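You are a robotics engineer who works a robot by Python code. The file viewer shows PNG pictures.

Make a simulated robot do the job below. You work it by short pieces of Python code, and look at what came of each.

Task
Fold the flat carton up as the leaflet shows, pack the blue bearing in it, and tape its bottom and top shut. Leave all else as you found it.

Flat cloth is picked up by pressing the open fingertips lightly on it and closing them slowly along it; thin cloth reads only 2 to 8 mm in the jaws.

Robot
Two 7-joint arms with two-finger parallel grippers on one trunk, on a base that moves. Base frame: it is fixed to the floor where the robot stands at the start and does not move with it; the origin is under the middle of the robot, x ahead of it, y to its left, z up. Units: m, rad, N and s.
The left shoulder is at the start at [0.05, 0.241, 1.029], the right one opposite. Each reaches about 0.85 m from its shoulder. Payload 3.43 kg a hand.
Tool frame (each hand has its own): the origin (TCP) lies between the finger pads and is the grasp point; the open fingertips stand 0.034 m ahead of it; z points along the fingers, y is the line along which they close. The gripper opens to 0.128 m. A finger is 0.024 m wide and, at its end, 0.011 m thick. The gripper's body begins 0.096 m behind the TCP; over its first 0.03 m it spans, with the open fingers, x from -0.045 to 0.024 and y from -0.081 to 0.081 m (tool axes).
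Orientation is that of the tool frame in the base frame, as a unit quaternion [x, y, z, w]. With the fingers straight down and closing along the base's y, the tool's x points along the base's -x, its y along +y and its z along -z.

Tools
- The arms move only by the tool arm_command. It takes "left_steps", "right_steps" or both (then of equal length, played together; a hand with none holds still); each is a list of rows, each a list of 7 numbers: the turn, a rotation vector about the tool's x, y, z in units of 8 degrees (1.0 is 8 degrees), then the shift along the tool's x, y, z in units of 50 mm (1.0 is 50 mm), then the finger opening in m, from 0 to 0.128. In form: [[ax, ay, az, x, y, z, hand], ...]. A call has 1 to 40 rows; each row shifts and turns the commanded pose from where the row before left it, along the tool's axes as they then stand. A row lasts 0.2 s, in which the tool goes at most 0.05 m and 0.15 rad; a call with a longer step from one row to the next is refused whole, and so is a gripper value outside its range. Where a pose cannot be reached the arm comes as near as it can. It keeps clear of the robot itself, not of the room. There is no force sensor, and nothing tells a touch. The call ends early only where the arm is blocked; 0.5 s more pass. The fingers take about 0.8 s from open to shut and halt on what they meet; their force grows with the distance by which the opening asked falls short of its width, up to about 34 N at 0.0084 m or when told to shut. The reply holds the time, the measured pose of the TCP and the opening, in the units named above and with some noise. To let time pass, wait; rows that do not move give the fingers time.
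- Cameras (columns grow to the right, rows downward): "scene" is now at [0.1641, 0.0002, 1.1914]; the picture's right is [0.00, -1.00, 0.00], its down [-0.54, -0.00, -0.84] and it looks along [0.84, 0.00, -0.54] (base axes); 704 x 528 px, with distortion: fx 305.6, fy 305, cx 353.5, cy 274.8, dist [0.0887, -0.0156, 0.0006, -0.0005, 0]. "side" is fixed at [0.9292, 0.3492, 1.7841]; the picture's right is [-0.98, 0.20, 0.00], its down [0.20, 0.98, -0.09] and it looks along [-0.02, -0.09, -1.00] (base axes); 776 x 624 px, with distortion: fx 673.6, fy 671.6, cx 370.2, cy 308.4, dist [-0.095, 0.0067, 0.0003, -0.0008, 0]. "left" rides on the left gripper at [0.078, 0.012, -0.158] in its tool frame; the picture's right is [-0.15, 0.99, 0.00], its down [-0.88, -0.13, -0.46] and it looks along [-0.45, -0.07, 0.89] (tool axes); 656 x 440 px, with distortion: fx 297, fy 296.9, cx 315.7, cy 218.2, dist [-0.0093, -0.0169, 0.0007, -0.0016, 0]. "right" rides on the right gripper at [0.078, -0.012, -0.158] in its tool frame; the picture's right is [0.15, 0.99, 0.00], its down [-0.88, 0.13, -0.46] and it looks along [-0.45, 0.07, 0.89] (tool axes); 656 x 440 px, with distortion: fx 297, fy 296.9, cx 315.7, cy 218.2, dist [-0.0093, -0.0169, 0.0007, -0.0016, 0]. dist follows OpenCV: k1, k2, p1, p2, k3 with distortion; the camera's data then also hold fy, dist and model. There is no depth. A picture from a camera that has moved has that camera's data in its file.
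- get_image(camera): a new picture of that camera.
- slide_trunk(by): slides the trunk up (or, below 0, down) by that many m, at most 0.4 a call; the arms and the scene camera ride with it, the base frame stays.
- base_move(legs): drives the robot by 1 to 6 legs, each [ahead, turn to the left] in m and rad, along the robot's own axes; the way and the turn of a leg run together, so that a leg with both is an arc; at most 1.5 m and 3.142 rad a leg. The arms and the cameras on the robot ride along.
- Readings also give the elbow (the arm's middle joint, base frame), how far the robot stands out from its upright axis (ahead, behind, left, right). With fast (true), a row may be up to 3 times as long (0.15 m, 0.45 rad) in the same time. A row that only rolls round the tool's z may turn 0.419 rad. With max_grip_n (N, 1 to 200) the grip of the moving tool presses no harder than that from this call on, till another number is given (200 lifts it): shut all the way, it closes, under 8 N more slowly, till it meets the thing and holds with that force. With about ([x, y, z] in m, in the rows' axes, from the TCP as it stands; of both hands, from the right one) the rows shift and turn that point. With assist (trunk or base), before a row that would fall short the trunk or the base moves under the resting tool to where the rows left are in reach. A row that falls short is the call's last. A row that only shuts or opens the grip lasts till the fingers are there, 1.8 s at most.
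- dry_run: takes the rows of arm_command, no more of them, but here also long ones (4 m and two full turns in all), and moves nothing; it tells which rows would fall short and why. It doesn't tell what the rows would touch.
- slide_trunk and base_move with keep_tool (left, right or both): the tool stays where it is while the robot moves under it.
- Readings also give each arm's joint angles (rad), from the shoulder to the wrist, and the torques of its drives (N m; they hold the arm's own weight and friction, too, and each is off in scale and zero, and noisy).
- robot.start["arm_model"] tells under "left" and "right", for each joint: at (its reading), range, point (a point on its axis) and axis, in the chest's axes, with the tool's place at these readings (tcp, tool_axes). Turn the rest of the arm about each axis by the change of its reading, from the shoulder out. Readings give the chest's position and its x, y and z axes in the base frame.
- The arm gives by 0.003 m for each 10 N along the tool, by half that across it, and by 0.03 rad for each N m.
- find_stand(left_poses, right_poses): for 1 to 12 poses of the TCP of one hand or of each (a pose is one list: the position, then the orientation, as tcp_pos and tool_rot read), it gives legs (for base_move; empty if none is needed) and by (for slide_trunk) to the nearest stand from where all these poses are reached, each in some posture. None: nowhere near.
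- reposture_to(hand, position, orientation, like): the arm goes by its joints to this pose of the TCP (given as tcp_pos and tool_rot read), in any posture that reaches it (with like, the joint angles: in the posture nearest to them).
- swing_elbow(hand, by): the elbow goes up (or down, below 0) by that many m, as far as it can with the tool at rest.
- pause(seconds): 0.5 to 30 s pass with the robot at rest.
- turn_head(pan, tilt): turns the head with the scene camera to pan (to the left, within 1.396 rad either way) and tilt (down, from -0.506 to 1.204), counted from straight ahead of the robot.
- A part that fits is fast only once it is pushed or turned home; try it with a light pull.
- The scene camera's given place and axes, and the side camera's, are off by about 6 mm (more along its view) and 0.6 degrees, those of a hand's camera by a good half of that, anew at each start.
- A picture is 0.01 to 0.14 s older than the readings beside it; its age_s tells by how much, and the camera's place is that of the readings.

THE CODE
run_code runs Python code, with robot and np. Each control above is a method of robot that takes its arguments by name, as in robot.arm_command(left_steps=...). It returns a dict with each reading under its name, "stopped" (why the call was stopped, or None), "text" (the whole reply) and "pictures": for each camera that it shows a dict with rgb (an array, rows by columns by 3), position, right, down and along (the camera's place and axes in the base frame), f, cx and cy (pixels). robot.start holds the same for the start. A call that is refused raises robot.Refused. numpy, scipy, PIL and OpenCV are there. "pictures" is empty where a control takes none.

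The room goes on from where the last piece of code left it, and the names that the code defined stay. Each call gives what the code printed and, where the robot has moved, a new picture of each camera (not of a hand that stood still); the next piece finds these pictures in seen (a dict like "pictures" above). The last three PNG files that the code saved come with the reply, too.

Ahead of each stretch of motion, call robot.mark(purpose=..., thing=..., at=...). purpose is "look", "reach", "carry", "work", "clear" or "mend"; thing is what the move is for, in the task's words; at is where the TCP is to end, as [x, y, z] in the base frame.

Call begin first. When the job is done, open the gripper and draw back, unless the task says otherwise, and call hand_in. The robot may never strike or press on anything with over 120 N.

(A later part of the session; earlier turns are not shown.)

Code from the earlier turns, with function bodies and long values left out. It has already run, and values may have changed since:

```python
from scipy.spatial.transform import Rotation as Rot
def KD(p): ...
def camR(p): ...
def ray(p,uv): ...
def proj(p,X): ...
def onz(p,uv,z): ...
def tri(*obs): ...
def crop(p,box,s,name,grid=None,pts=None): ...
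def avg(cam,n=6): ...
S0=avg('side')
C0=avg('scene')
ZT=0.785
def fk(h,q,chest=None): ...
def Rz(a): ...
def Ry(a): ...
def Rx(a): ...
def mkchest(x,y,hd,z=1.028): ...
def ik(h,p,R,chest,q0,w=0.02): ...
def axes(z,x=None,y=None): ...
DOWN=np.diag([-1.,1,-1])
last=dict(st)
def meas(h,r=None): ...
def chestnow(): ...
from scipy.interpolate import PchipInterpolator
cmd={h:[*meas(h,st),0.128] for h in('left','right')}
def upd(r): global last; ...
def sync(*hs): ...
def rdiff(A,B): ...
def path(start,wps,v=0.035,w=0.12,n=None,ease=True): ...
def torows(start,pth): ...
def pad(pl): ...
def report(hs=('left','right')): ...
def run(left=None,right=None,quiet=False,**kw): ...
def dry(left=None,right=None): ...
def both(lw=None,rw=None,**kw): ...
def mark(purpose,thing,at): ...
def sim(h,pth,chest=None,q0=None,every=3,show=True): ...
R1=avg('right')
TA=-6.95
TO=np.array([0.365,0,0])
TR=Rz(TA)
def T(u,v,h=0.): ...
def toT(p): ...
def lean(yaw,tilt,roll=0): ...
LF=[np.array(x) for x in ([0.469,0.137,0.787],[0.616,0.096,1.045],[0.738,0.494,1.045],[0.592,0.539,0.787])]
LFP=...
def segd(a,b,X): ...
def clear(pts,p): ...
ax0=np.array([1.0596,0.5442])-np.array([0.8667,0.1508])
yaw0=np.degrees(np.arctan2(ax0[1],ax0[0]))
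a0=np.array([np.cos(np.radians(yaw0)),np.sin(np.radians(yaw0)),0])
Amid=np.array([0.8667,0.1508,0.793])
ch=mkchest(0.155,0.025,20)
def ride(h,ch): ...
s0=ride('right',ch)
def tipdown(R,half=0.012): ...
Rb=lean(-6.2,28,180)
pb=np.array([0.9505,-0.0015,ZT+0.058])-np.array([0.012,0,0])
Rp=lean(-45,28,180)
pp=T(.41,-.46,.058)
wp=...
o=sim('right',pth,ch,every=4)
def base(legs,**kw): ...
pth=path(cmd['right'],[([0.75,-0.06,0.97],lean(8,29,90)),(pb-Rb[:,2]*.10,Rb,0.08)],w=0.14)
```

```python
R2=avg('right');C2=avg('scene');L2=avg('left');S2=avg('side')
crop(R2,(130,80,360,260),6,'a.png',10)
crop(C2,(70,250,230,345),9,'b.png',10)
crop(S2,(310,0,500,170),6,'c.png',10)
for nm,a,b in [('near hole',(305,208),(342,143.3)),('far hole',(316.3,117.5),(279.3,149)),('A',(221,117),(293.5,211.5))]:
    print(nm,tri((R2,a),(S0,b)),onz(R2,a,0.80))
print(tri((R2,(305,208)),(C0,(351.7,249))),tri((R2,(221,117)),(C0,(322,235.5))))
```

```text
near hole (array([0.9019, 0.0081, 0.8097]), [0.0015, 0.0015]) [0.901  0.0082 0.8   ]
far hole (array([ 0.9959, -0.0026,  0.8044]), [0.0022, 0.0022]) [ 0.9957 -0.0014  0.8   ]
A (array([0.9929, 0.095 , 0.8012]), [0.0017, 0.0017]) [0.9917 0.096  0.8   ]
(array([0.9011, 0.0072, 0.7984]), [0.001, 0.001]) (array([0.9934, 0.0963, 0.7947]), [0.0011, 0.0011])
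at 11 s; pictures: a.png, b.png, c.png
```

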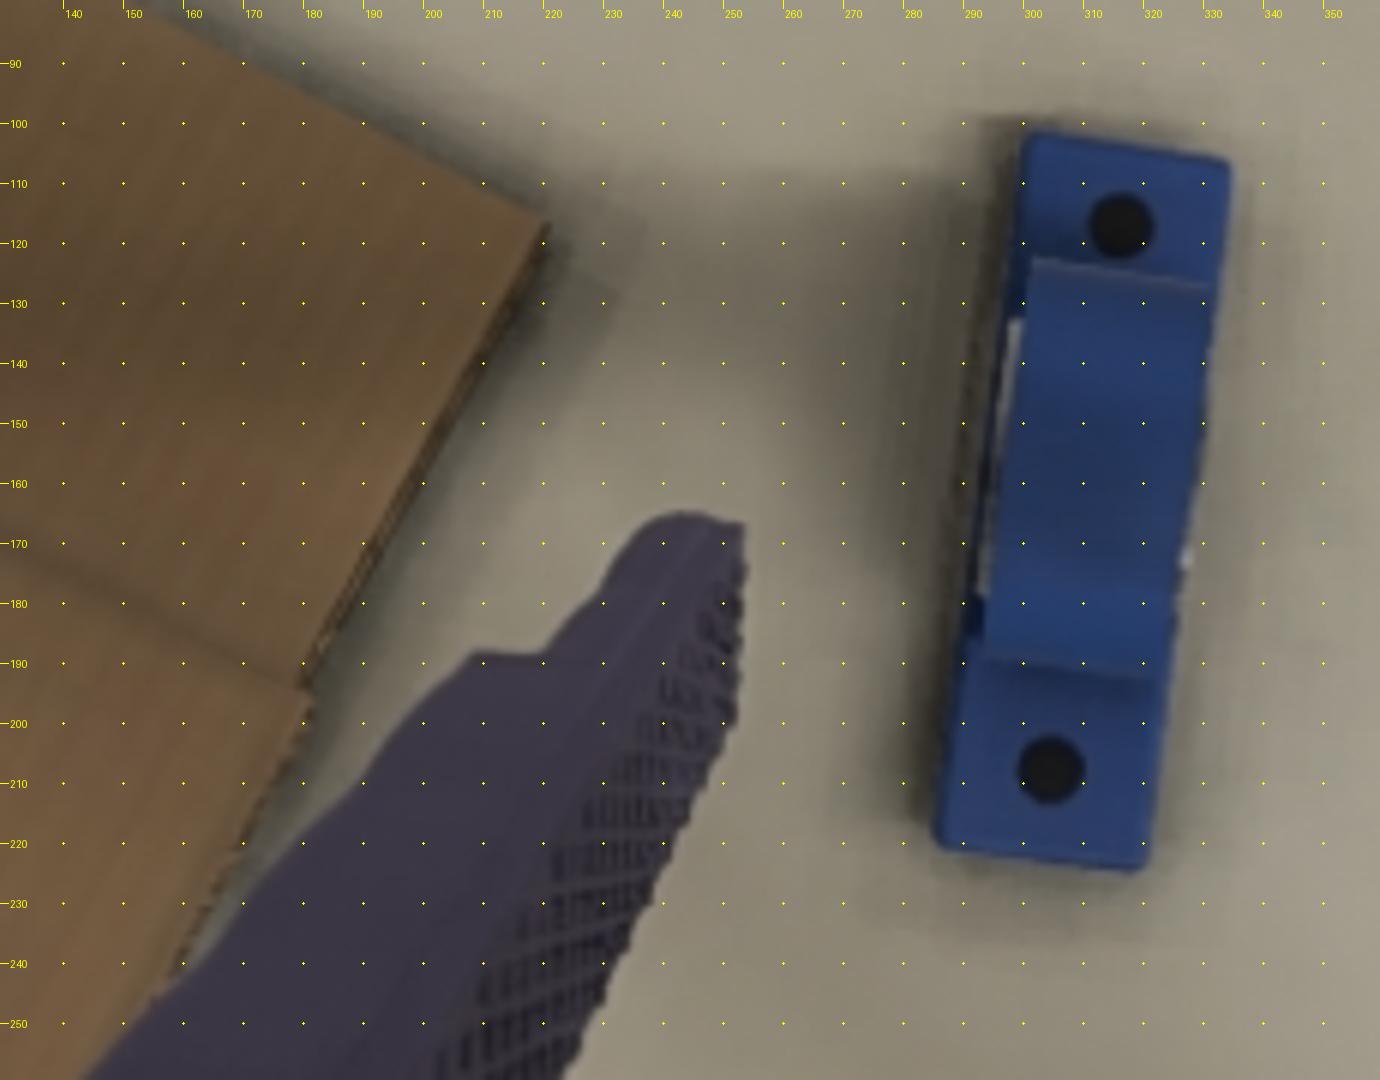

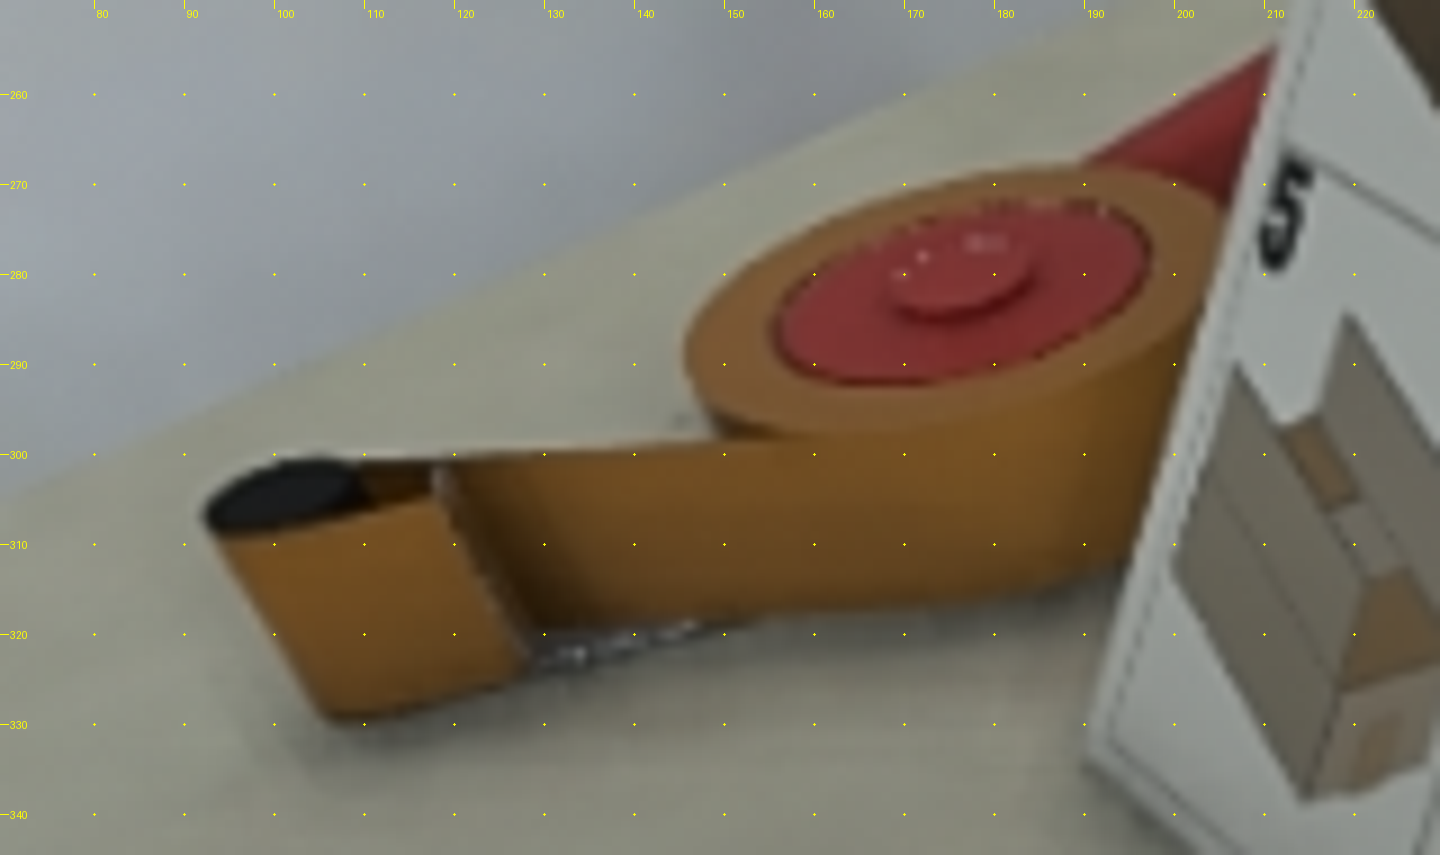

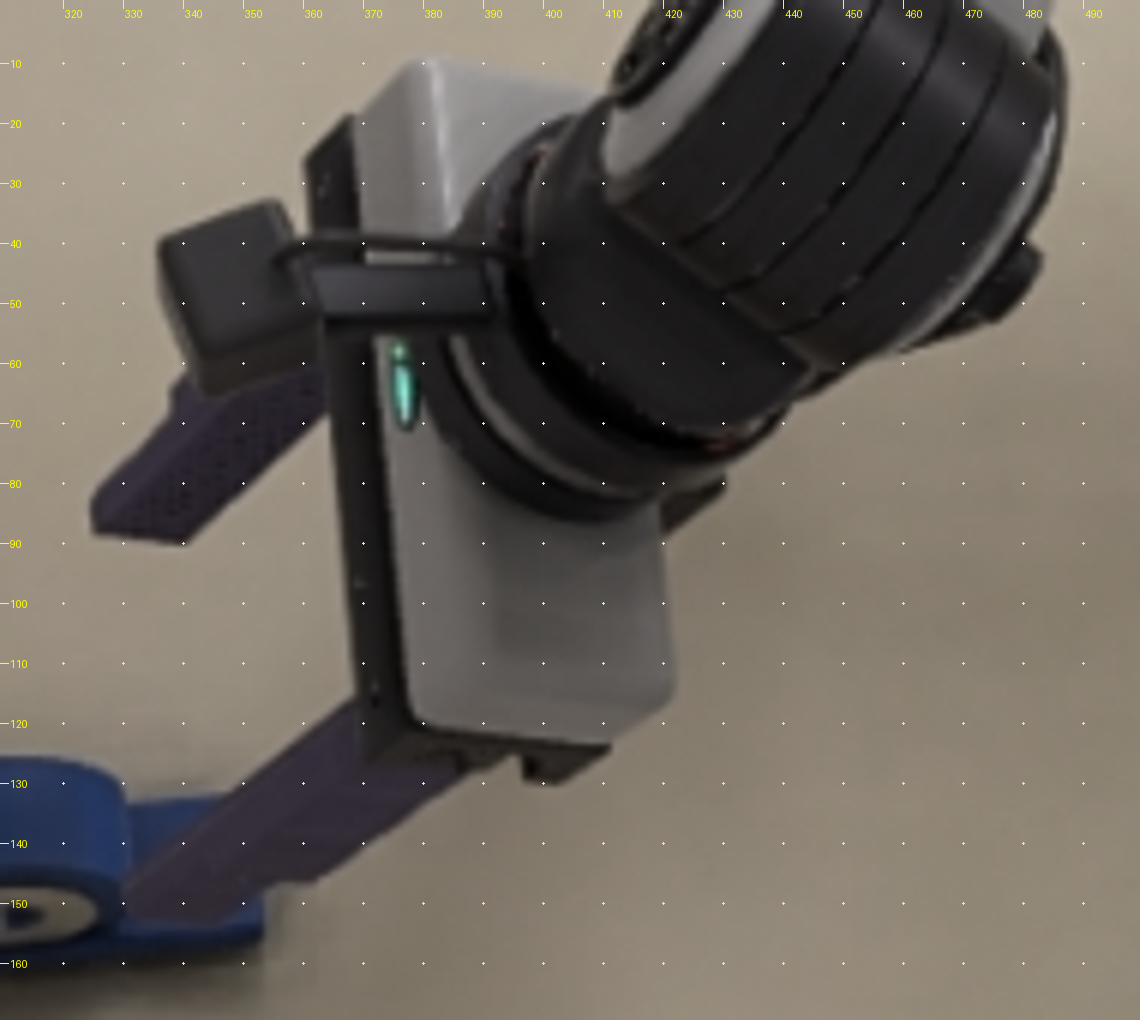

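```python
def grip(h,g,**kw):
    return run(**{h:[[cmd[h][0],cmd[h][1],g]]},**kw)
pb=np.array([0.940,0.0035,ZT+0.055])
mark('reach','blue bearing',pb)
run(right=path(cmd['right'],[(pb,Rb,0.065)],v=0.03))
grip('right',0.0)
```

```text
t 12.4 chest [0.1649, 0.0324, 1.0303]
right p [0.9418 0.0046 0.8388] err mm [ 1.8  1.1 -1.2] rot err [ 0.1 -0.3 -0. ] open 0.07 
   q [1.511, 0.518, -1.377, 0.962, -2.105, 1.381, 0.953] elbow [0.6131, -0.1888, 1.0172] tau [12.03, -0.37, 6.76, 1.02, -0.56, -0.56, -0.12]
t 14.1 chest [0.1653, 0.0323, 1.0303]
right p [0.9413 0.0047 0.8386] err mm [ 1.3  1.2 -1.4] rot err [0.1 0.1 0.2] open 0.032 
   q [1.513, 0.515, -1.375, 0.956, -2.1, 1.386, 0.946] elbow [0.6134, -0.1882, 1.0177] tau [13.25, -0.61, 7.42, 0.85, -0.68, -0.34, -0.13]
at 14 s; pictures: scene, right, side
```

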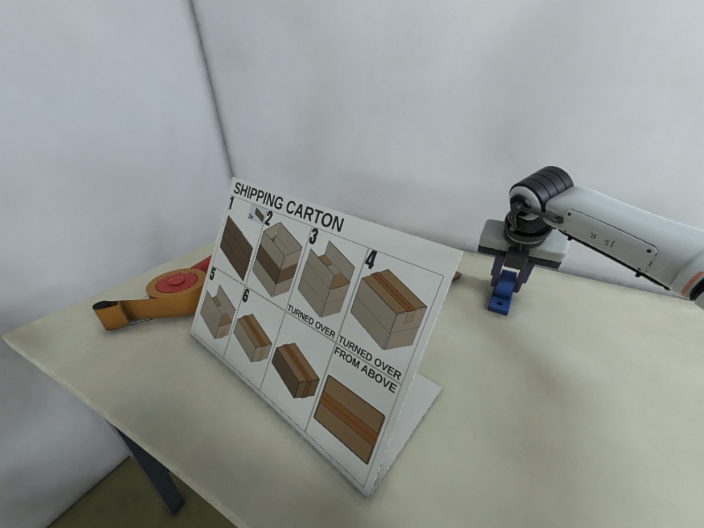

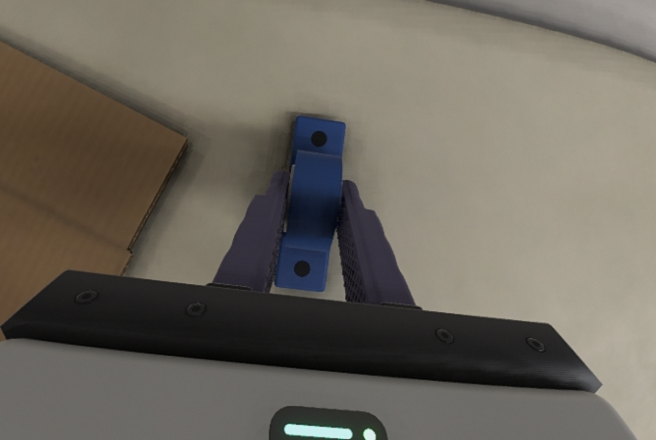

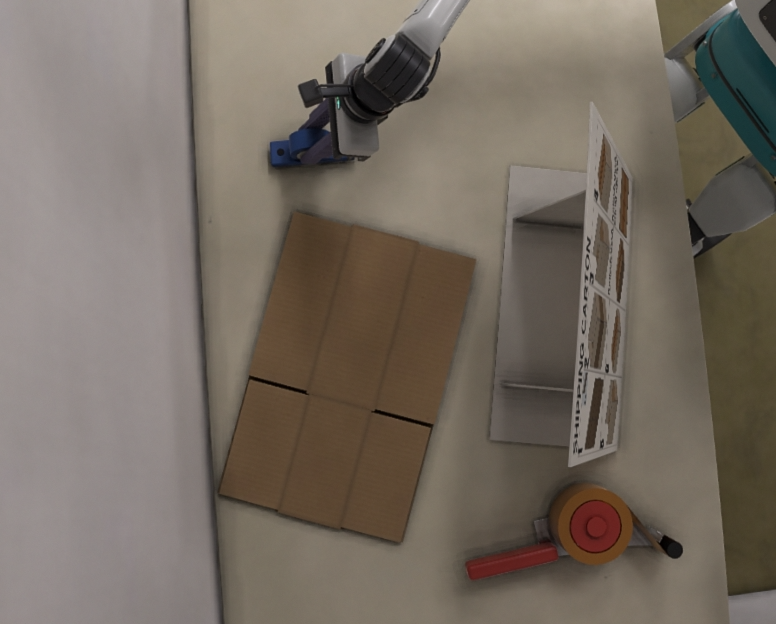

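```python
Rp=lean(-50,28,180); pp=T(.40,-.45,.0555)
pth=path(cmd['right'],[(pb+[-.01,-.01,.04],Rb),(pp+[0.01,0.03,.04],Rp),(pp+[0,0,.008],Rp)])
pth+=path(pth[-1],[(pp,Rp)],n=2)
mark('carry','blue bearing',pp)
if dry(right=pth):
    run(right=pth); R3=robot.get_image(camera='right')['pictures']['right']; crop(R3,(150,60,500,330),3,'a.png')
    mark('clear','blue bearing',pp-Rp[:,2]*.07)
    grip('right',0.07,quiet=True)
    Rd=lean(yaw0,38,180); cd=Amid+a0*.085
    p1=path(cmd['right'],[(pp-Rp[:,2]*.05+[0,0,.03],Rp),(cd-tipdown(Rd)+[-.012,-.03,.05],Rd,0.11)],w=0.13)
    o=sim('right',p1,every=4); print(min(clear(x[1],p[0]) for x,p in zip(o,p1)))
    mark('reach','flat carton',p1[-1][0])
    if dry(right=p1): run(right=p1)
```

```text
dry 21 rows: every row is in reach
t 18.7 chest [0.1663, 0.0313, 1.0264]
right p [ 0.7094 -0.4953  0.8396] err mm [ 1.8 -0.2 -0.9] rot err [-0.   0.2  0. ] open 0.032 
   q [1.492, 1.895, -1.449, 1.796, -1.988, 1.426, 1.194] elbow [0.3455, -0.482, 1.0398] tau [3.01, 0.47, 11.87, 0.22, -1.59, -0.75, -0.05]
0 [ 1.5   1.91 -1.42  1.82 -1.98  1.46  1.19] err 0.000 0.00 elbow [ 0.34 -0.48  1.04] wrist [ 0.63 -0.41  1.06]
4 [ 1.57  1.92 -1.25  1.91 -1.91  1.63  1.07] err 0.000 0.00 elbow [ 0.34 -0.48  1.03] wrist [ 0.61 -0.39  1.12]
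8 [ 1.6   1.95 -1.28  2.04 -1.82  1.51  0.88] err 0.000 0.00 elbow [ 0.33 -0.48  1.03] wrist [ 0.59 -0.36  1.12]
12 [ 1.62  1.88 -1.3   2.13 -1.75  1.4   0.73] err 0.000 0.00 elbow [ 0.35 -0.48  1.03] wrist [ 0.59 -0.32  1.11]
16 [ 1.6   1.66 -1.33  2.13 -1.73  1.3   0.63] err 0.000 0.00 elbow [ 0.42 -0.46  1.03] wrist [ 0.62 -0.25  1.1 ]
20 [ 1.57  1.3  -1.36  1.95 -1.74  1.19  0.5 ] err 0.000 0.00 elbow [ 0.51 -0.4   1.03] wrist [ 0.67 -0.16  1.09]
24 [ 1.54  0.8  -1.38  1.46 -1.68  1.09  0.13] err 0.000 0.00 elbow [ 0.6  -0.28  1.02] wrist [ 0.76 -0.03  1.07]
27 [ 1.54  0.41 -1.33  0.89 -1.56  1.08 -0.28] err 0.000 0.00 elbow [ 0.61 -0.16  1.02] wrist [0.82 0.06 1.06]
0.176
dry 28 rows: every row is in reach
t 26.4 chest [0.1641, 0.0323, 1.0331]
right p [0.886  0.1879 0.8742] err mm [-1.1  1.1 -3. ] rot err [0.2 0.2 0.2] open 0.1089 
   q [1.522, 0.403, -1.332, 0.881, -1.559, 1.07, -0.297] elbow [0.6154, -0.1534, 1.0241] tau [12.09, 0.03, 6.74, 1.45, 0.17, -1.09, -0.05]
at 26 s; pictures: scene, right, side, a.png
```

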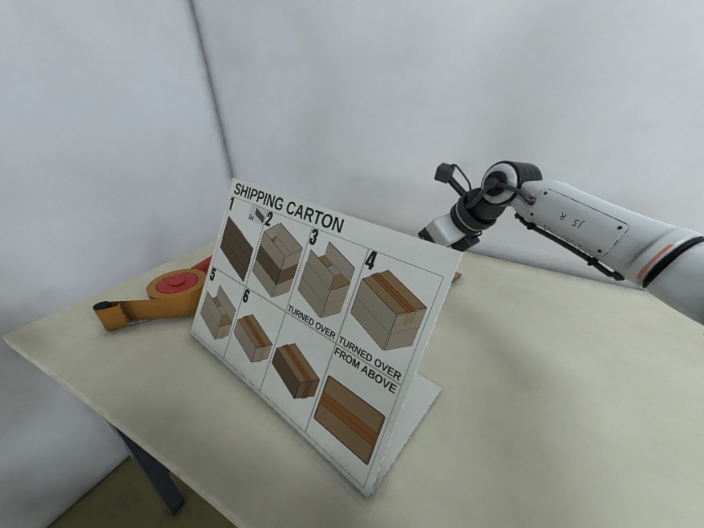

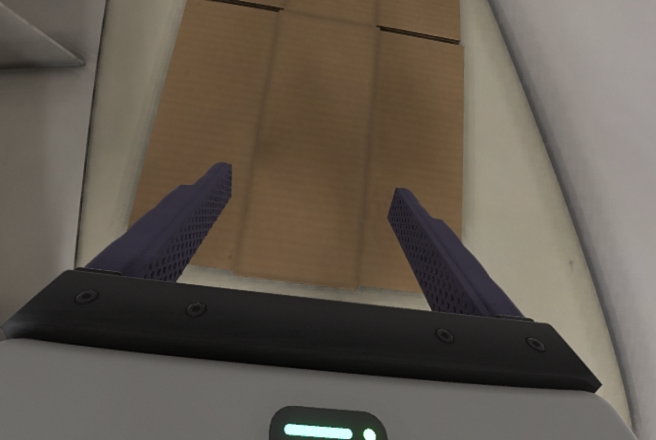

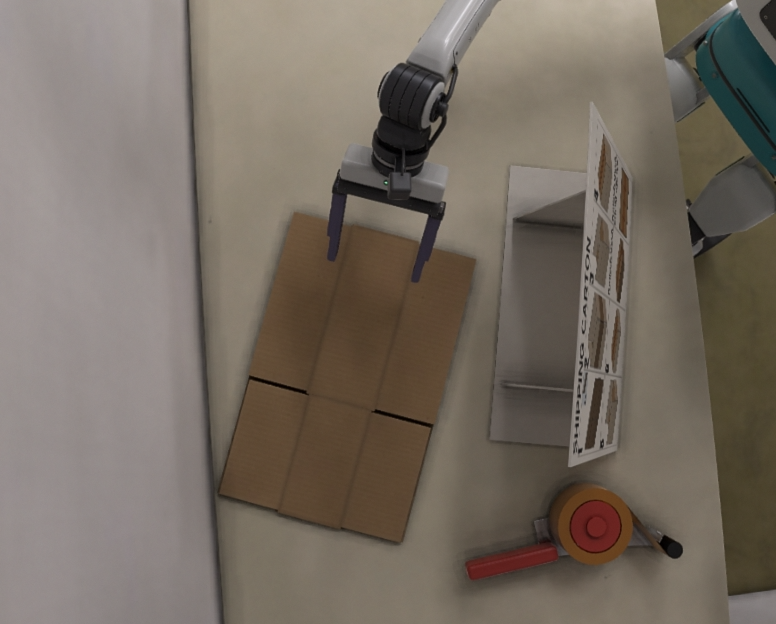

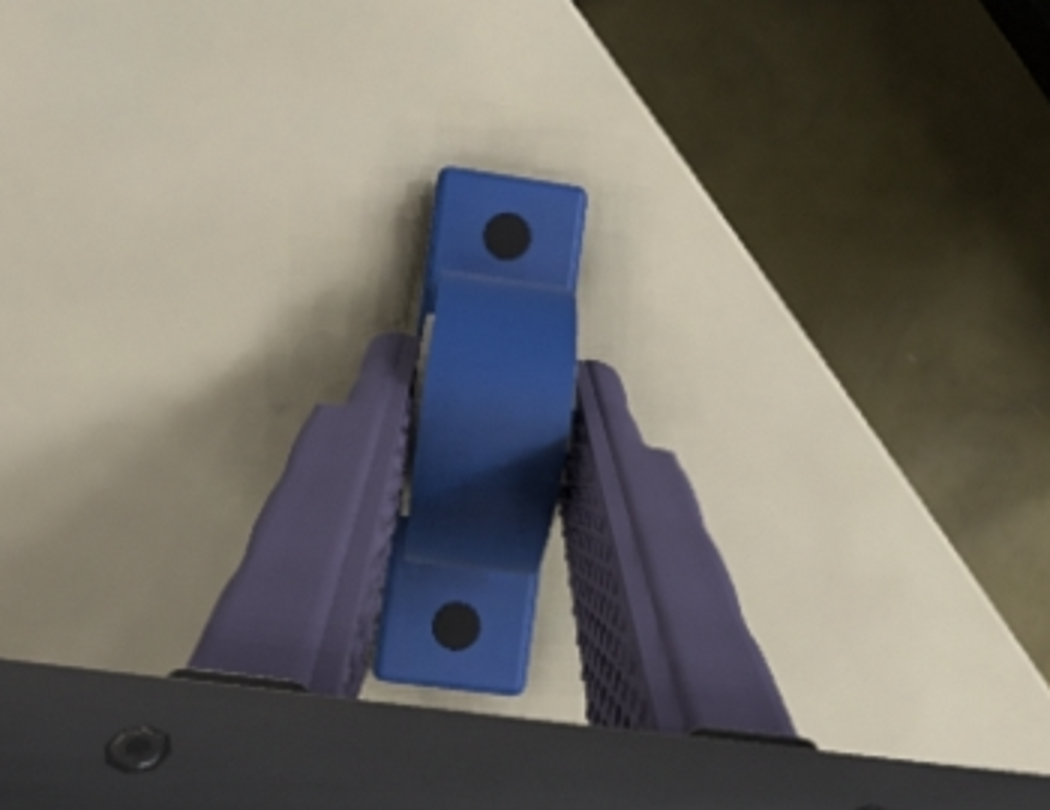

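```python
def jac(h,r=None):
    r=r or last; q=np.array(r[h+'_joint angles']); ch=(np.array(r['chest position']),np.array(r['chest axes']).T); p0,R0_,_=fk(h,q,ch); J=np.zeros((6,7))
    for i in range(7):
        dq=q.copy();dq[i]+=1e-5; p1,R1_,_=fk(h,dq,ch); J[:3,i]=(p1-p0)/1e-5; J[3:,i]=Rot.from_matrix(R1_@R0_.T).as_rotvec()/1e-5
    return J
def force(h,r0,r1=None):
    "force on the hand from the change of the drive torques (rough)"
    r1=r1 or last; dt=np.array(r1[h+'_joint torques'])-np.array(r0[h+'_joint torques']); W=np.array([1,1,1,1,3,3,3.])
    return -np.linalg.lstsq(jac(h,r1)[:3].T*W[:,None],dt*W,rcond=None)[0]
cd=Amid+a0*.085+[-0.001,0.003,0]
mark('reach','flat carton',cd-tipdown(Rd))
r0=run(right=path(cmd['right'],[(cd-tipdown(Rd)+[0,0,.006],Rd,0.085)],v=0.02))
for dz in (0.001,-0.003,-0.006):
    run(right=[[cd-tipdown(Rd)+[0,0,dz],Rd,0.085]],quiet=True); F=force('right',r0)
    print(dz,'tip z',(meas('right')[0]+tipdown(meas('right')[1]))[2],'err',(meas('right')[0]-cmd['right'][0])*1000,'F',F,last['right_joint torques'])
    if F[2]>8: break
```

```text
t 28.4 chest [0.1641, 0.0324, 1.0331]
right p [0.8978 0.2228 0.8307] err mm [-0.3  3.  -2.5] rot err [-0.1  0.3 -0.2] open 0.0849 
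   q [1.475, 0.236, -1.332, 0.628, -1.553, 1.004, -0.408] elbow [0.6077, -0.1059, 1.0084] tau [13.34, -0.55, 5.74, 1.95, 0.33, -0.87, 0.02]
0.001 tip z 0.7932699217163683 err [ 0.9303  0.4854 -0.6803] F [-0.7023  0.338   0.3872] [13.0, 0.26, 5.69, 1.96, 0.21, -0.93, -0.01]
-0.003 tip z 0.7900196803299708 err [0.2303 1.2854 0.0197] F [-0.8786 -0.2663  3.3836] [11.05, -0.16, 4.89, 1.37, 0.16, -0.61, -0.18]
-0.006 tip z 0.7899350518355904 err [0.2303 1.1854 2.9197] F [-0.8014 -0.2304  5.8103] [9.52, -0.17, 3.69, 1.49, -0.02, -0.27, -0.1]
at 30 s; pictures: scene, right, side
```

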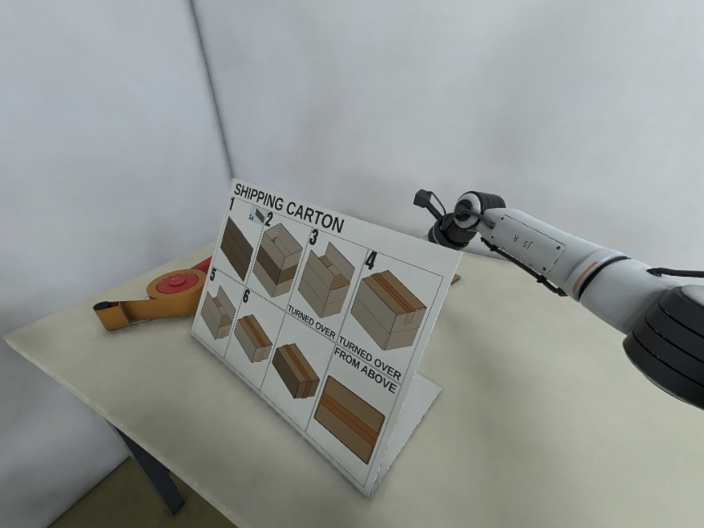

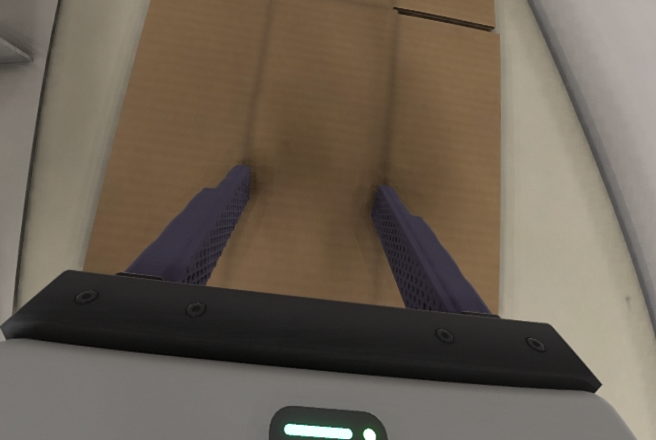

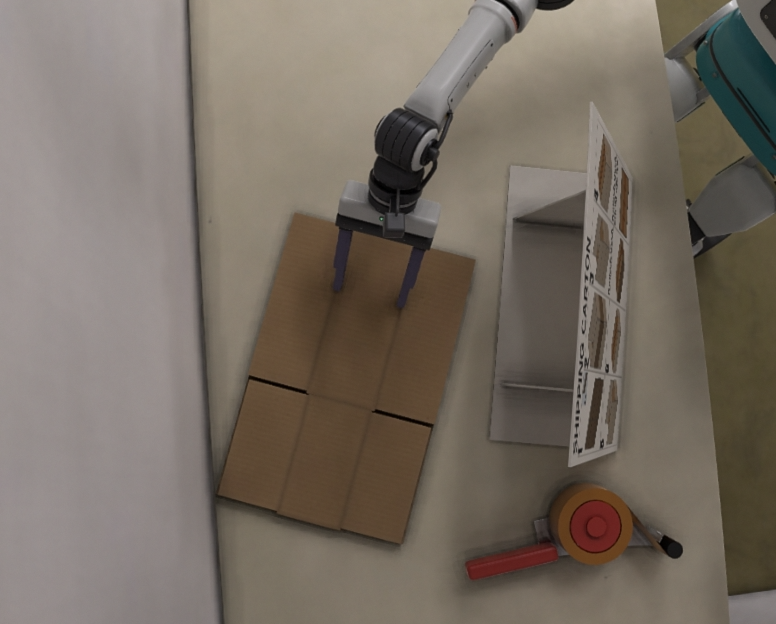

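```python
ZC=0.790
def rect(u,v,yw,s0,s1,hw):
    a=np.array([np.cos(np.radians(yw)),np.sin(np.radians(yw))]);b=np.array([-a[1],a[0]]); c=np.array([u,v])
    cs=[c+a*s0+b*hw,c+a*s1+b*hw,c+a*s1-b*hw,c+a*s0-b*hw]; return np.array([cs[i]*(1-t)+cs[(i+1)%4]*t for i in range(4) for t in np.linspace(0,1,60)])
def pd(A,B): return np.linalg.norm(A[:,None]-B[None],axis=2).min()
LB=np.array([toT([0.657,0.085,0])[:2]*(1-t)+toT([0.778,0.484,0])[:2]*t for t in np.linspace(0,1,80)])
bc=toT(pp+Rz(-50)@[.008,0,0]); BB=rect(bc[0],bc[1],-50-TA,-.064,.064,.019)
c_T=toT(cd); K=np.array([[c_T[0],c_T[1],yaw0-TA,38],[.455,.11,70,37],[.36,-.08,62,33],[.235,-.27,55,28],[.165,-.38,68,22],[.135,-.45,90,16]])
sK=np.r_[0,np.cumsum(np.linalg.norm(np.diff(K[:,:2],axis=0),axis=1)+np.abs(np.diff(K[:,2]))*0.002)]; fK=PchipInterpolator(sK,K,axis=0)
ss=np.linspace(0,sK[-1],34)[1:]; DP=[]
for s in ss:
    u,v,yw,tl=fK(s); R=lean(yw+TA,tl,180); c=T(u,v); c[2]=ZC-0.0035; DP.append([c-tipdown(R),R,0.085])
    E=rect(u,v,yw,-.087,.35,.141); print('%.2f %.2f %.0f leaflet %.3f bearing %.3f maxu %.3f minu %.3f'%(u,v,yw,pd(E,LB),pd(E,BB),E[:,0].max(),E[:,0].min()))
sim('right',DP,every=4)
if dry(right=DP):
    mark('carry','flat carton',DP[-1][0]); run(right=DP[:8])
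```

```text
0.50 0.26 71 leaflet 0.039 bearing 0.581 maxu 0.749 minu 0.339
0.49 0.24 71 leaflet 0.038 bearing 0.552 maxu 0.742 minu 0.332
0.49 0.21 71 leaflet 0.035 bearing 0.524 maxu 0.736 minu 0.325
0.48 0.18 71 leaflet 0.032 bearing 0.495 maxu 0.728 minu 0.317
0.47 0.16 70 leaflet 0.028 bearing 0.467 maxu 0.721 minu 0.309
0.46 0.13 70 leaflet 0.027 bearing 0.439 maxu 0.713 minu 0.300
0.45 0.10 70 leaflet 0.027 bearing 0.412 maxu 0.705 minu 0.290
0.44 0.08 69 leaflet 0.026 bearing 0.384 maxu 0.698 minu 0.280
0.43 0.05 69 leaflet 0.025 bearing 0.356 maxu 0.691 minu 0.269
0.42 0.03 68 leaflet 0.024 bearing 0.328 maxu 0.684 minu 0.257
0.41 0.01 66 leaflet 0.022 bearing 0.299 maxu 0.678 minu 0.245
0.40 -0.02 65 leaflet 0.022 bearing 0.270 maxu 0.671 minu 0.232
0.38 -0.04 64 leaflet 0.022 bearing 0.241 maxu 0.664 minu 0.218
0.37 -0.06 63 leaflet 0.023 bearing 0.212 maxu 0.656 minu 0.205
0.36 -0.08 62 leaflet 0.024 bearing 0.183 maxu 0.647 minu 0.192
0.34 -0.11 61 leaflet 0.026 bearing 0.154 maxu 0.637 minu 0.178
0.33 -0.13 60 leaflet 0.028 bearing 0.126 maxu 0.627 minu 0.163
0.31 -0.15 59 leaflet 0.031 bearing 0.098 maxu 0.616 minu 0.148
0.30 -0.18 58 leaflet 0.034 bearing 0.073 maxu 0.605 minu 0.133
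0.28 -0.20 57 leaflet 0.037 bearing 0.052 maxu 0.593 minu 0.118
0.27 -0.22 56 leaflet 0.041 bearing 0.044 maxu 0.581 minu 0.102
0.25 -0.24 55 leaflet 0.044 bearing 0.041 maxu 0.568 minu 0.088
0.24 -0.26 55 leaflet 0.046 bearing 0.040 maxu 0.555 minu 0.073
0.23 -0.29 55 leaflet 0.047 bearing 0.039 maxu 0.540 minu 0.060
0.21 -0.31 57 leaflet 0.056 bearing 0.038 maxu 0.521 minu 0.045
0.20 -0.33 59 leaflet 0.077 bearing 0.038 maxu 0.498 minu 0.032
0.18 -0.35 62 leaflet 0.107 bearing 0.039 maxu 0.473 minu 0.019
0.17 -0.37 65 leaflet 0.136 bearing 0.042 maxu 0.447 minu 0.008
0.16 -0.38 69 leaflet 0.162 bearing 0.045 maxu 0.421 minu 0.000
0.15 -0.40 73 leaflet 0.185 bearing 0.049 maxu 0.392 minu -0.006
0.15 -0.42 78 leaflet 0.204 bearing 0.055 maxu 0.358 minu -0.009
0.14 -0.43 84 leaflet 0.216 bearing 0.063 maxu 0.319 minu -0.009
0.13 -0.45 90 leaflet 0.220 bearing 0.070 maxu 0.276 minu -0.006
0 [ 1.44  0.38 -1.35  0.85 -1.58  0.98 -0.33] err 0.000 0.00 elbow [ 0.61 -0.15  1.  ] wrist [0.82 0.06 1.01]
4 [ 1.39  0.79 -1.35  1.37 -1.61  0.98 -0.18] err 0.000 0.00 elbow [ 0.59 -0.27  0.99] wrist [ 0.78 -0.04  1.01]
8 [ 1.34  1.13 -1.34  1.72 -1.59  0.98 -0.13] err 0.000 0.00 elbow [ 0.54 -0.37  1.  ] wrist [ 0.73 -0.13  1.01]
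12 [ 1.32  1.45 -1.35  2.   -1.57  0.96 -0.07] err 0.000 0.00 elbow [ 0.47 -0.43  1.02] wrist [ 0.66 -0.2   1.02]
16 [ 1.31  1.81 -1.38  2.21 -1.48  0.93 -0.16] err 0.000 0.00 elbow [ 0.37 -0.47  1.05] wrist [ 0.6  -0.28  1.02]
20 [ 1.34  2.19 -1.46  2.32 -1.33  0.94 -0.4 ] err 0.000 0.00 elbow [ 0.26 -0.48  1.07] wrist [ 0.52 -0.34  1.03]
24 [ 1.4   2.48 -1.52  2.28 -1.19  1.09 -0.78] err 0.000 0.00 elbow [ 0.17 -0.45  1.07] wrist [ 0.47 -0.41  1.03]
27 [ 1.94  2.54 -1.57  2.14 -1.37  1.71 -0.96] err 0.003 0.02 elbow [ 0.17 -0.44  0.94] wrist [ 0.45 -0.46  1.04]
28 [ 2.18  2.54 -1.56  2.09 -1.48  1.98 -1.04] err 0.004 0.02 elbow [ 0.19 -0.43  0.89] wrist [ 0.45 -0.48  1.04]
29 [ 2.12  2.54 -1.54  2.05 -1.47  1.98 -1.16] err 0.003 0.02 elbow [ 0.19 -0.43  0.9 ] wrist [ 0.44 -0.49  1.05]
32 [ 1.96  2.53 -1.5   1.94 -1.48  1.98 -1.58] err 0.000 0.00 elbow [ 0.17 -0.44  0.94] wrist [ 0.44 -0.53  1.05]
dry 33 rows: every row is in reach
t 31.9 chest [0.1639, 0.0328, 1.031]
right p [0.8071 0.0163 0.8229] err mm [-2.2  0.9  2. ] rot err [ 0.6 -0.2 -0.1] open 0.0849 
   q [1.363, 1.058, -1.36, 1.648, -1.581, 0.962, -0.141] elbow [0.557, -0.3498, 1.0007] tau [6.96, 1.64, 5.67, 1.24, -0.08, 0.65, -0.18]
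at 32 s; pictures: scene, right, side
```

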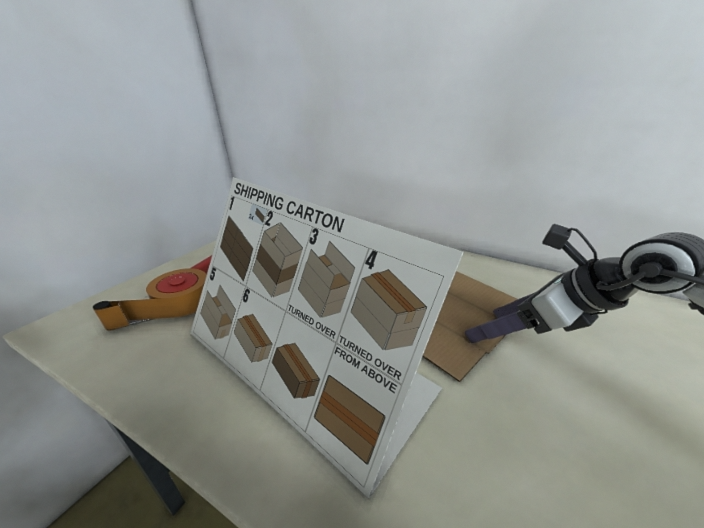

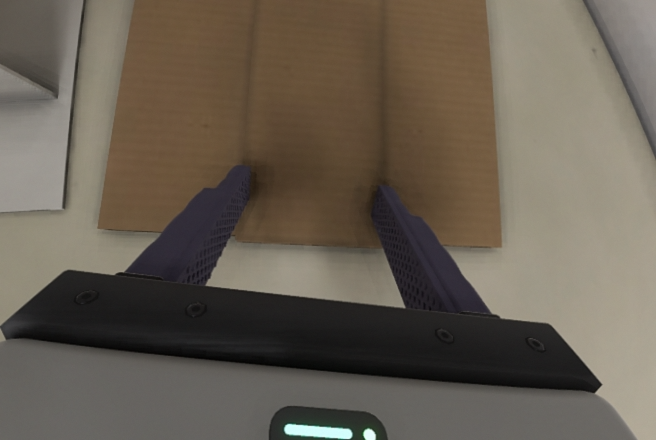

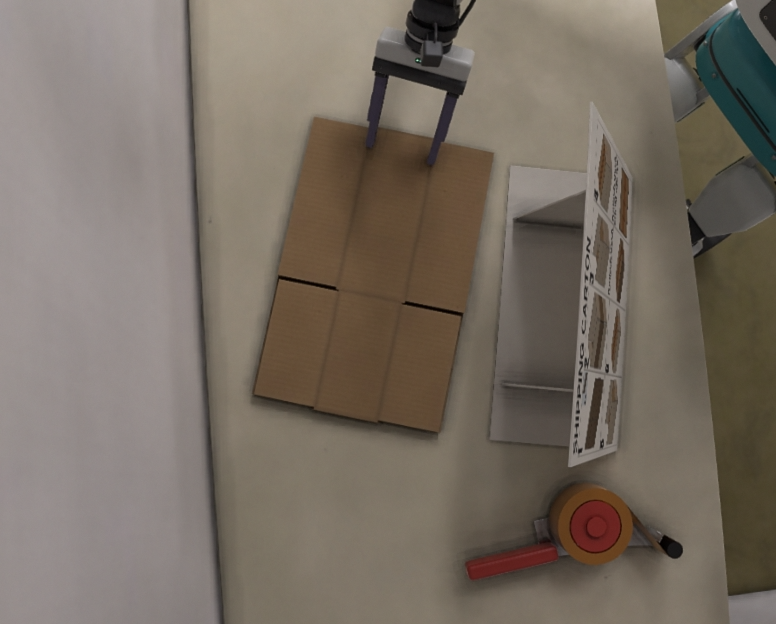

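```python
SC=np.array([-.002,.004,0])
Ss=seen['side']; cs=[toT(onz(Ss,uv,0.791)+SC) for uv in [(315,117),(493.5,153),(438,433),(254,396)]]; print(np.array(cs))
Am=(cs[0]+cs[1])/2; Dm=(cs[2]+cs[3])/2; ywT=np.degrees(np.arctan2(*(Dm-Am)[1::-1])); print(Am,Dm,ywT)
aT=(Dm-Am)/np.linalg.norm(Dm-Am); SP=0.13; c_T=Am+aT*SP
def shiftK(k,d=SP-.087): return [k[0]+d*np.cos(np.radians(k[2])),k[1]+d*np.sin(np.radians(k[2])),k[2],k[3]]
K=np.array([[c_T[0],c_T[1],ywT,33]]+[shiftK(k) for k in [[.425,.03,69,31],[.36,-.08,62,28],[.235,-.27,55,22],[.17,-.385,68,16],[.14,-.475,90,12]]])
sK=np.r_[0,np.cumsum(np.linalg.norm(np.diff(K[:,:2],axis=0),axis=1)+np.abs(np.diff(K[:,2]))*0.002)]; fK=PchipInterpolator(sK,K,axis=0)
vel=np.minimum(1,np.minimum((np.arange(42)+1)/3,(42-np.arange(42))/3)); ss=np.cumsum(vel)/vel.sum()*sK[-1]; DP=[];cl=[]
def dragpose(s,dz=-0.0065):
    u,v,yw,tl=fK(s); R=lean(yw+TA,tl,180); c=T(u,v); c[2]=ZC+dz; return [c-tipdown(R),R,0.085]
for s in ss:
    u,v,yw,tl=fK(s); DP.append(dragpose(s)); E=rect(u,v,yw,-SP,.437-SP,.141); cl.append((pd(E,LB),pd(E,BB)))
print(np.min(cl,0)); sim('right',DP,every=8)
p0=path(cmd['right'],[(cmd['right'][0]+[0,0,.015],),dragpose(0,.012),dragpose(0,.004)],v=.025); p0+=[dragpose(0,-.002),dragpose(0)]
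if dry(right=p0+DP):
    mark('mend','flat carton',p0[-1][0]); run(right=p0)
    mark('carry','flat carton',DP[-1][0]); run(right=DP[:17])
```

```text
[[0.5696 0.0247 0.006 ]
 [0.3018 0.1024 0.006 ]
 [0.4235 0.5168 0.006 ]
 [0.6883 0.4422 0.006 ]]
[0.4357 0.0636 0.006 ] [0.5559 0.4795 0.006 ] 73.88498394006399
[0.0236 0.0347]
0 [ 1.44  0.65 -1.39  1.2  -1.56  1.07 -0.26] err 0.000 0.00 elbow [ 0.61 -0.23  1.  ] wrist [ 0.8  -0.    1.02]
8 [ 1.41  1.09 -1.39  1.69 -1.59  1.09 -0.09] err 0.000 0.00 elbow [ 0.55 -0.36  1.01] wrist [ 0.73 -0.12  1.02]
16 [ 1.4   1.55 -1.4   2.09 -1.58  1.1   0.01] err 0.000 0.00 elbow [ 0.45 -0.45  1.03] wrist [ 0.64 -0.22  1.03]
24 [ 1.41  2.06 -1.44  2.31 -1.44  1.12 -0.22] err 0.000 0.00 elbow [ 0.29 -0.48  1.05] wrist [ 0.55 -0.32  1.04]
32 [ 1.44  2.42 -1.48  2.25 -1.28  1.31 -0.83] err 0.000 0.00 elbow [ 0.19 -0.46  1.06] wrist [ 0.48 -0.41  1.05]
40 [ 1.66  2.54 -1.51  2.06 -1.37  1.69 -1.48] err 0.000 0.00 elbow [ 0.15 -0.44  1.01] wrist [ 0.45 -0.49  1.05]
41 [ 1.71  2.54 -1.51  2.05 -1.4   1.74 -1.51] err 0.000 0.00 elbow [ 0.15 -0.44  1.  ] wrist [ 0.45 -0.49  1.05]
dry 52 rows: every row is in reach
t 34.0 chest [0.1635, 0.0332, 1.031]
right p [0.8534 0.1232 0.8271] err mm [0.6 1.  8.5] rot err [ 0.6 -0.2  0. ] open 0.0849 
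   q [1.438, 0.627, -1.36, 1.176, -1.569, 1.084, -0.274] elbow [0.6068, -0.2235, 1.0009] tau [6.1, -0.47, 2.65, 0.87, -0.34, 0.17, -0.11]
t 37.9 chest [0.1635, 0.033, 1.0308]
right p [ 0.7078 -0.1271  0.8267] err mm [3.4 3.6 7.4] rot err [ 1.2 -0.6 -0.1] open 0.0851 
   q [1.363, 1.548, -1.349, 2.089, -1.569, 1.094, 0.01] elbow [0.4455, -0.4476, 1.0286] tau [1.23, 1.94, 1.58, 0.28, 0.05, 2.73, -0.18]
at 38 s; pictures: scene, right, side
```

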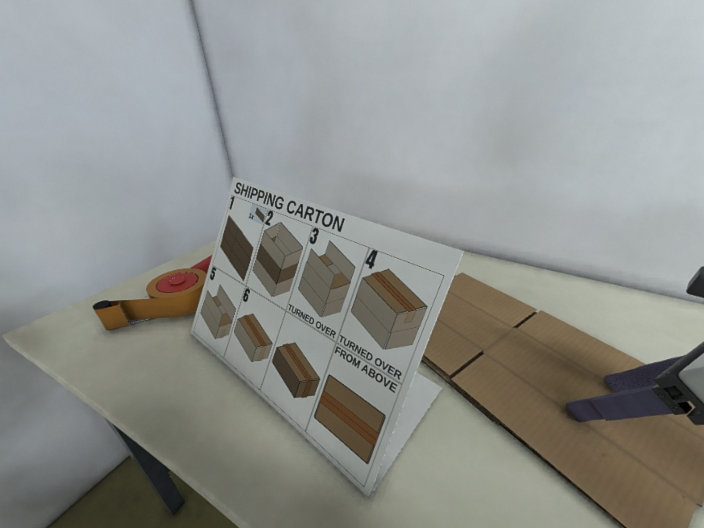

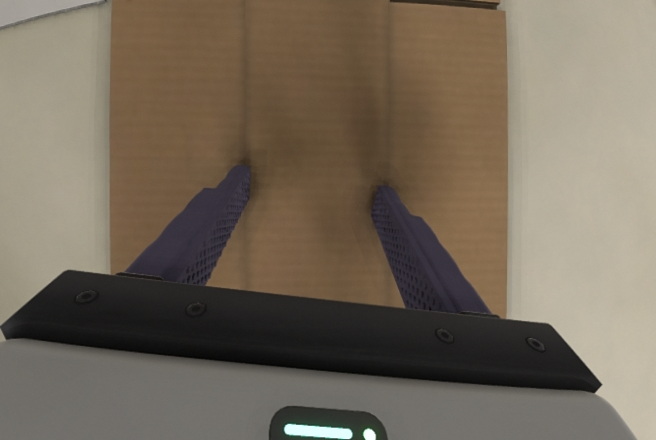

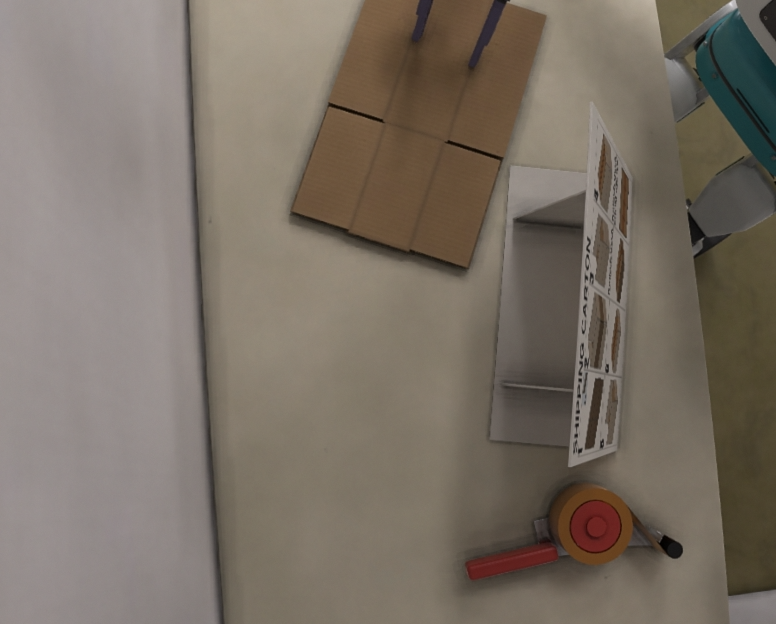

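```python
Ss=seen['side']; B_,C_,D_=[toT(onz(Ss,uv,0.791)+SC) for uv in [(546,15),(468,268.5),(291,213)]]; aT=(C_-B_)/np.linalg.norm(C_-B_); ywT=np.degrees(np.arctan2(aT[1],aT[0])); print(B_,C_,D_,ywT)
k0=fK(ss[16]); print(k0)
def dragpath(K,n,dz=-0.006):
    K=np.array(K,float); sK=np.r_[0,np.cumsum(np.linalg.norm(np.diff(K[:,:2],axis=0),axis=1)+np.abs(np.diff(K[:,2]))*0.001)]; f=PchipInterpolator(sK,K,axis=0)
    vel=np.minimum(1,np.minimum((np.arange(n)+1)/3,(n-np.arange(n))/3)); o=[]
    for s in np.cumsum(vel)/vel.sum()*sK[-1]:
        u,v,yw,tl=f(s); R=lean(yw+TA,tl,180); c=T(u,v); c[2]=ZC+dz; o.append([c-tipdown(R),R,0.085])
    return o
k1=[k0[0]-.15*aT[0]+.004,k0[1]-.15*aT[1],k0[2],24]; k2=[k1[0]-.055,k1[1]-.055,k0[2]+3,22]
DP=dragpath([k0,k1,k2],13)
for k in(k1,k2):
    d=np.array(k[:2])-k0[:2]; cen=(B_+D_)[:2]/2+d; E=rect(cen[0],cen[1],ywT,-.218,.218,.141); print(k,pd(E,LB),pd(E,BB))
if dry(right=DP):
    run(right=DP); upd(robot.turn_head(pan=-0.85,tilt=0.8))
```

```text
[ 0.1934 -0.1199  0.006 ] [0.3579 0.2777 0.006 ] [0.6158 0.1728 0.006 ] 67.52666536542505
[ 0.355  -0.0847 59.934  26.8053]
[np.float64(0.3016662035263875), np.float64(-0.2232729463413035), np.float64(59.93404739990253), 24] 0.013976511366049073 0.03812966202684822
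[np.float64(0.24666620352638752), np.float64(-0.2782729463413035), np.float64(62.93404739990253), 22] 0.04072716248392089 0.00426924146308593
dry 13 rows: every row is in reach
t 40.8 chest [0.1642, 0.0339, 1.0328]
right p [ 0.5784 -0.306   0.8262] err mm [3.1 1.4 6.2] rot err [ 1.  -0.8 -0.8] open 0.0846 
   q [1.454, 2.239, -1.482, 2.217, -1.274, 1.192, -0.641] elbow [0.238, -0.4744, 1.0552] tau [-3.63, 1.78, 1.08, 0.71, -1.7, 2.97, -0.37]
at 42 s; pictures: scene, right, side
```

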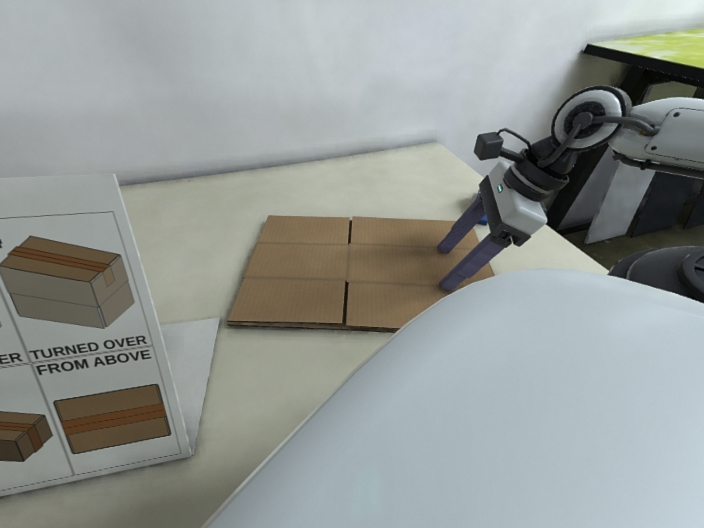

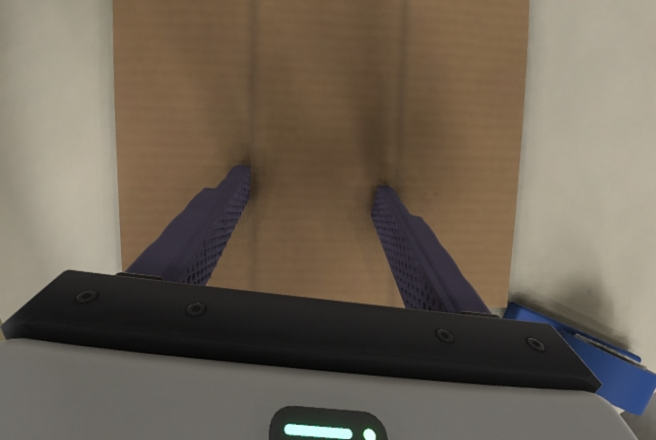

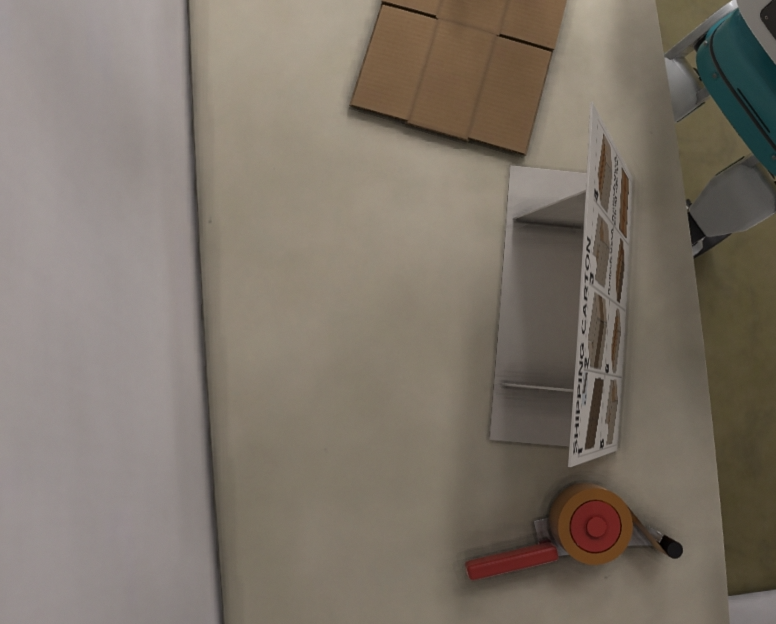

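```python
Ss=seen['side']; C_,D_=[toT(onz(Ss,uv,0.791)+SC) for uv in [(524,154),(350,106)]]; bT=(D_-C_)/np.linalg.norm(D_-C_); aT=np.array([-bT[1],bT[0],0]); ywT=np.degrees(np.arctan2(aT[1],aT[0])); cen0=(C_+D_)[:2]/2-aT[:2]*.218; print(C_,D_,ywT,cen0, 'press from A edge',(np.array(k2[:2])-cen0)@aT[:2]+.218)
ks=[k2,[.19,-.295,68,20],[.155,-.37,80,16],[.145,-.47,92,10]]
for k in ks:
    cen=cen0+np.array(k[:2])-k2[:2]; E=rect(cen[0],cen[1],ywT,-.218,.218,.141); print(k,pd(E,LB),pd(E,BB))
DP=dragpath(ks,16); sim('right',DP,every=5)
if dry(right=DP):
    mark('carry','flat carton',DP[-1][0]); run(right=DP)
```

```text
[0.255  0.1072 0.006 ] [0.5148 0.0112 0.006 ] 69.71913910251044 [ 0.3093 -0.1453] press from A edge 0.07152132081822732
[np.float64(0.24666620352638752), np.float64(-0.2782729463413035), np.float64(62.93404739990253), 22] 0.02034455293771887 0.003893053729648179
[0.19, -0.295, 68, 20] 0.05559152349980543 0.03815948571725981
[0.155, -0.37, 80, 16] 0.13805256743176536 0.04497728606260077
[0.145, -0.47, 92, 10] 0.23532688485461453 0.019680765358628078
0 [ 1.44  2.26 -1.49  2.24 -1.29  1.2  -0.66] err 0.000 0.00 elbow [ 0.23 -0.47  1.06] wrist [ 0.52 -0.38  1.04]
5 [ 1.46  2.47 -1.5   2.3  -1.24  1.31 -0.95] err 0.000 0.00 elbow [ 0.17 -0.45  1.06] wrist [ 0.47 -0.4   1.04]
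10 [ 1.46  2.53 -1.51  2.11 -1.24  1.47 -1.39] err 0.000 0.00 elbow [ 0.15 -0.44  1.06] wrist [ 0.45 -0.47  1.05]
15 [ 1.44  2.52 -1.51  1.93 -1.3   1.54 -1.68] err 0.000 0.00 elbow [ 0.16 -0.44  1.07] wrist [ 0.45 -0.52  1.05]
dry 16 rows: every row is in reach
t 45.9 chest [0.1651, 0.0328, 1.028]
right p [ 0.4538 -0.476   0.8241] err mm [1.2 2.2 4.5] rot err [ 0.3 -0.2  0.3] open 0.0851 
   q [1.426, 2.522, -1.482, 1.937, -1.276, 1.55, -1.684] elbow [0.1579, -0.4423, 1.0678] tau [-3.23, 1.91, 3.37, -1.15, -2.39, -0.14, -0.08]
at 46 s; pictures: scene, right, side
```

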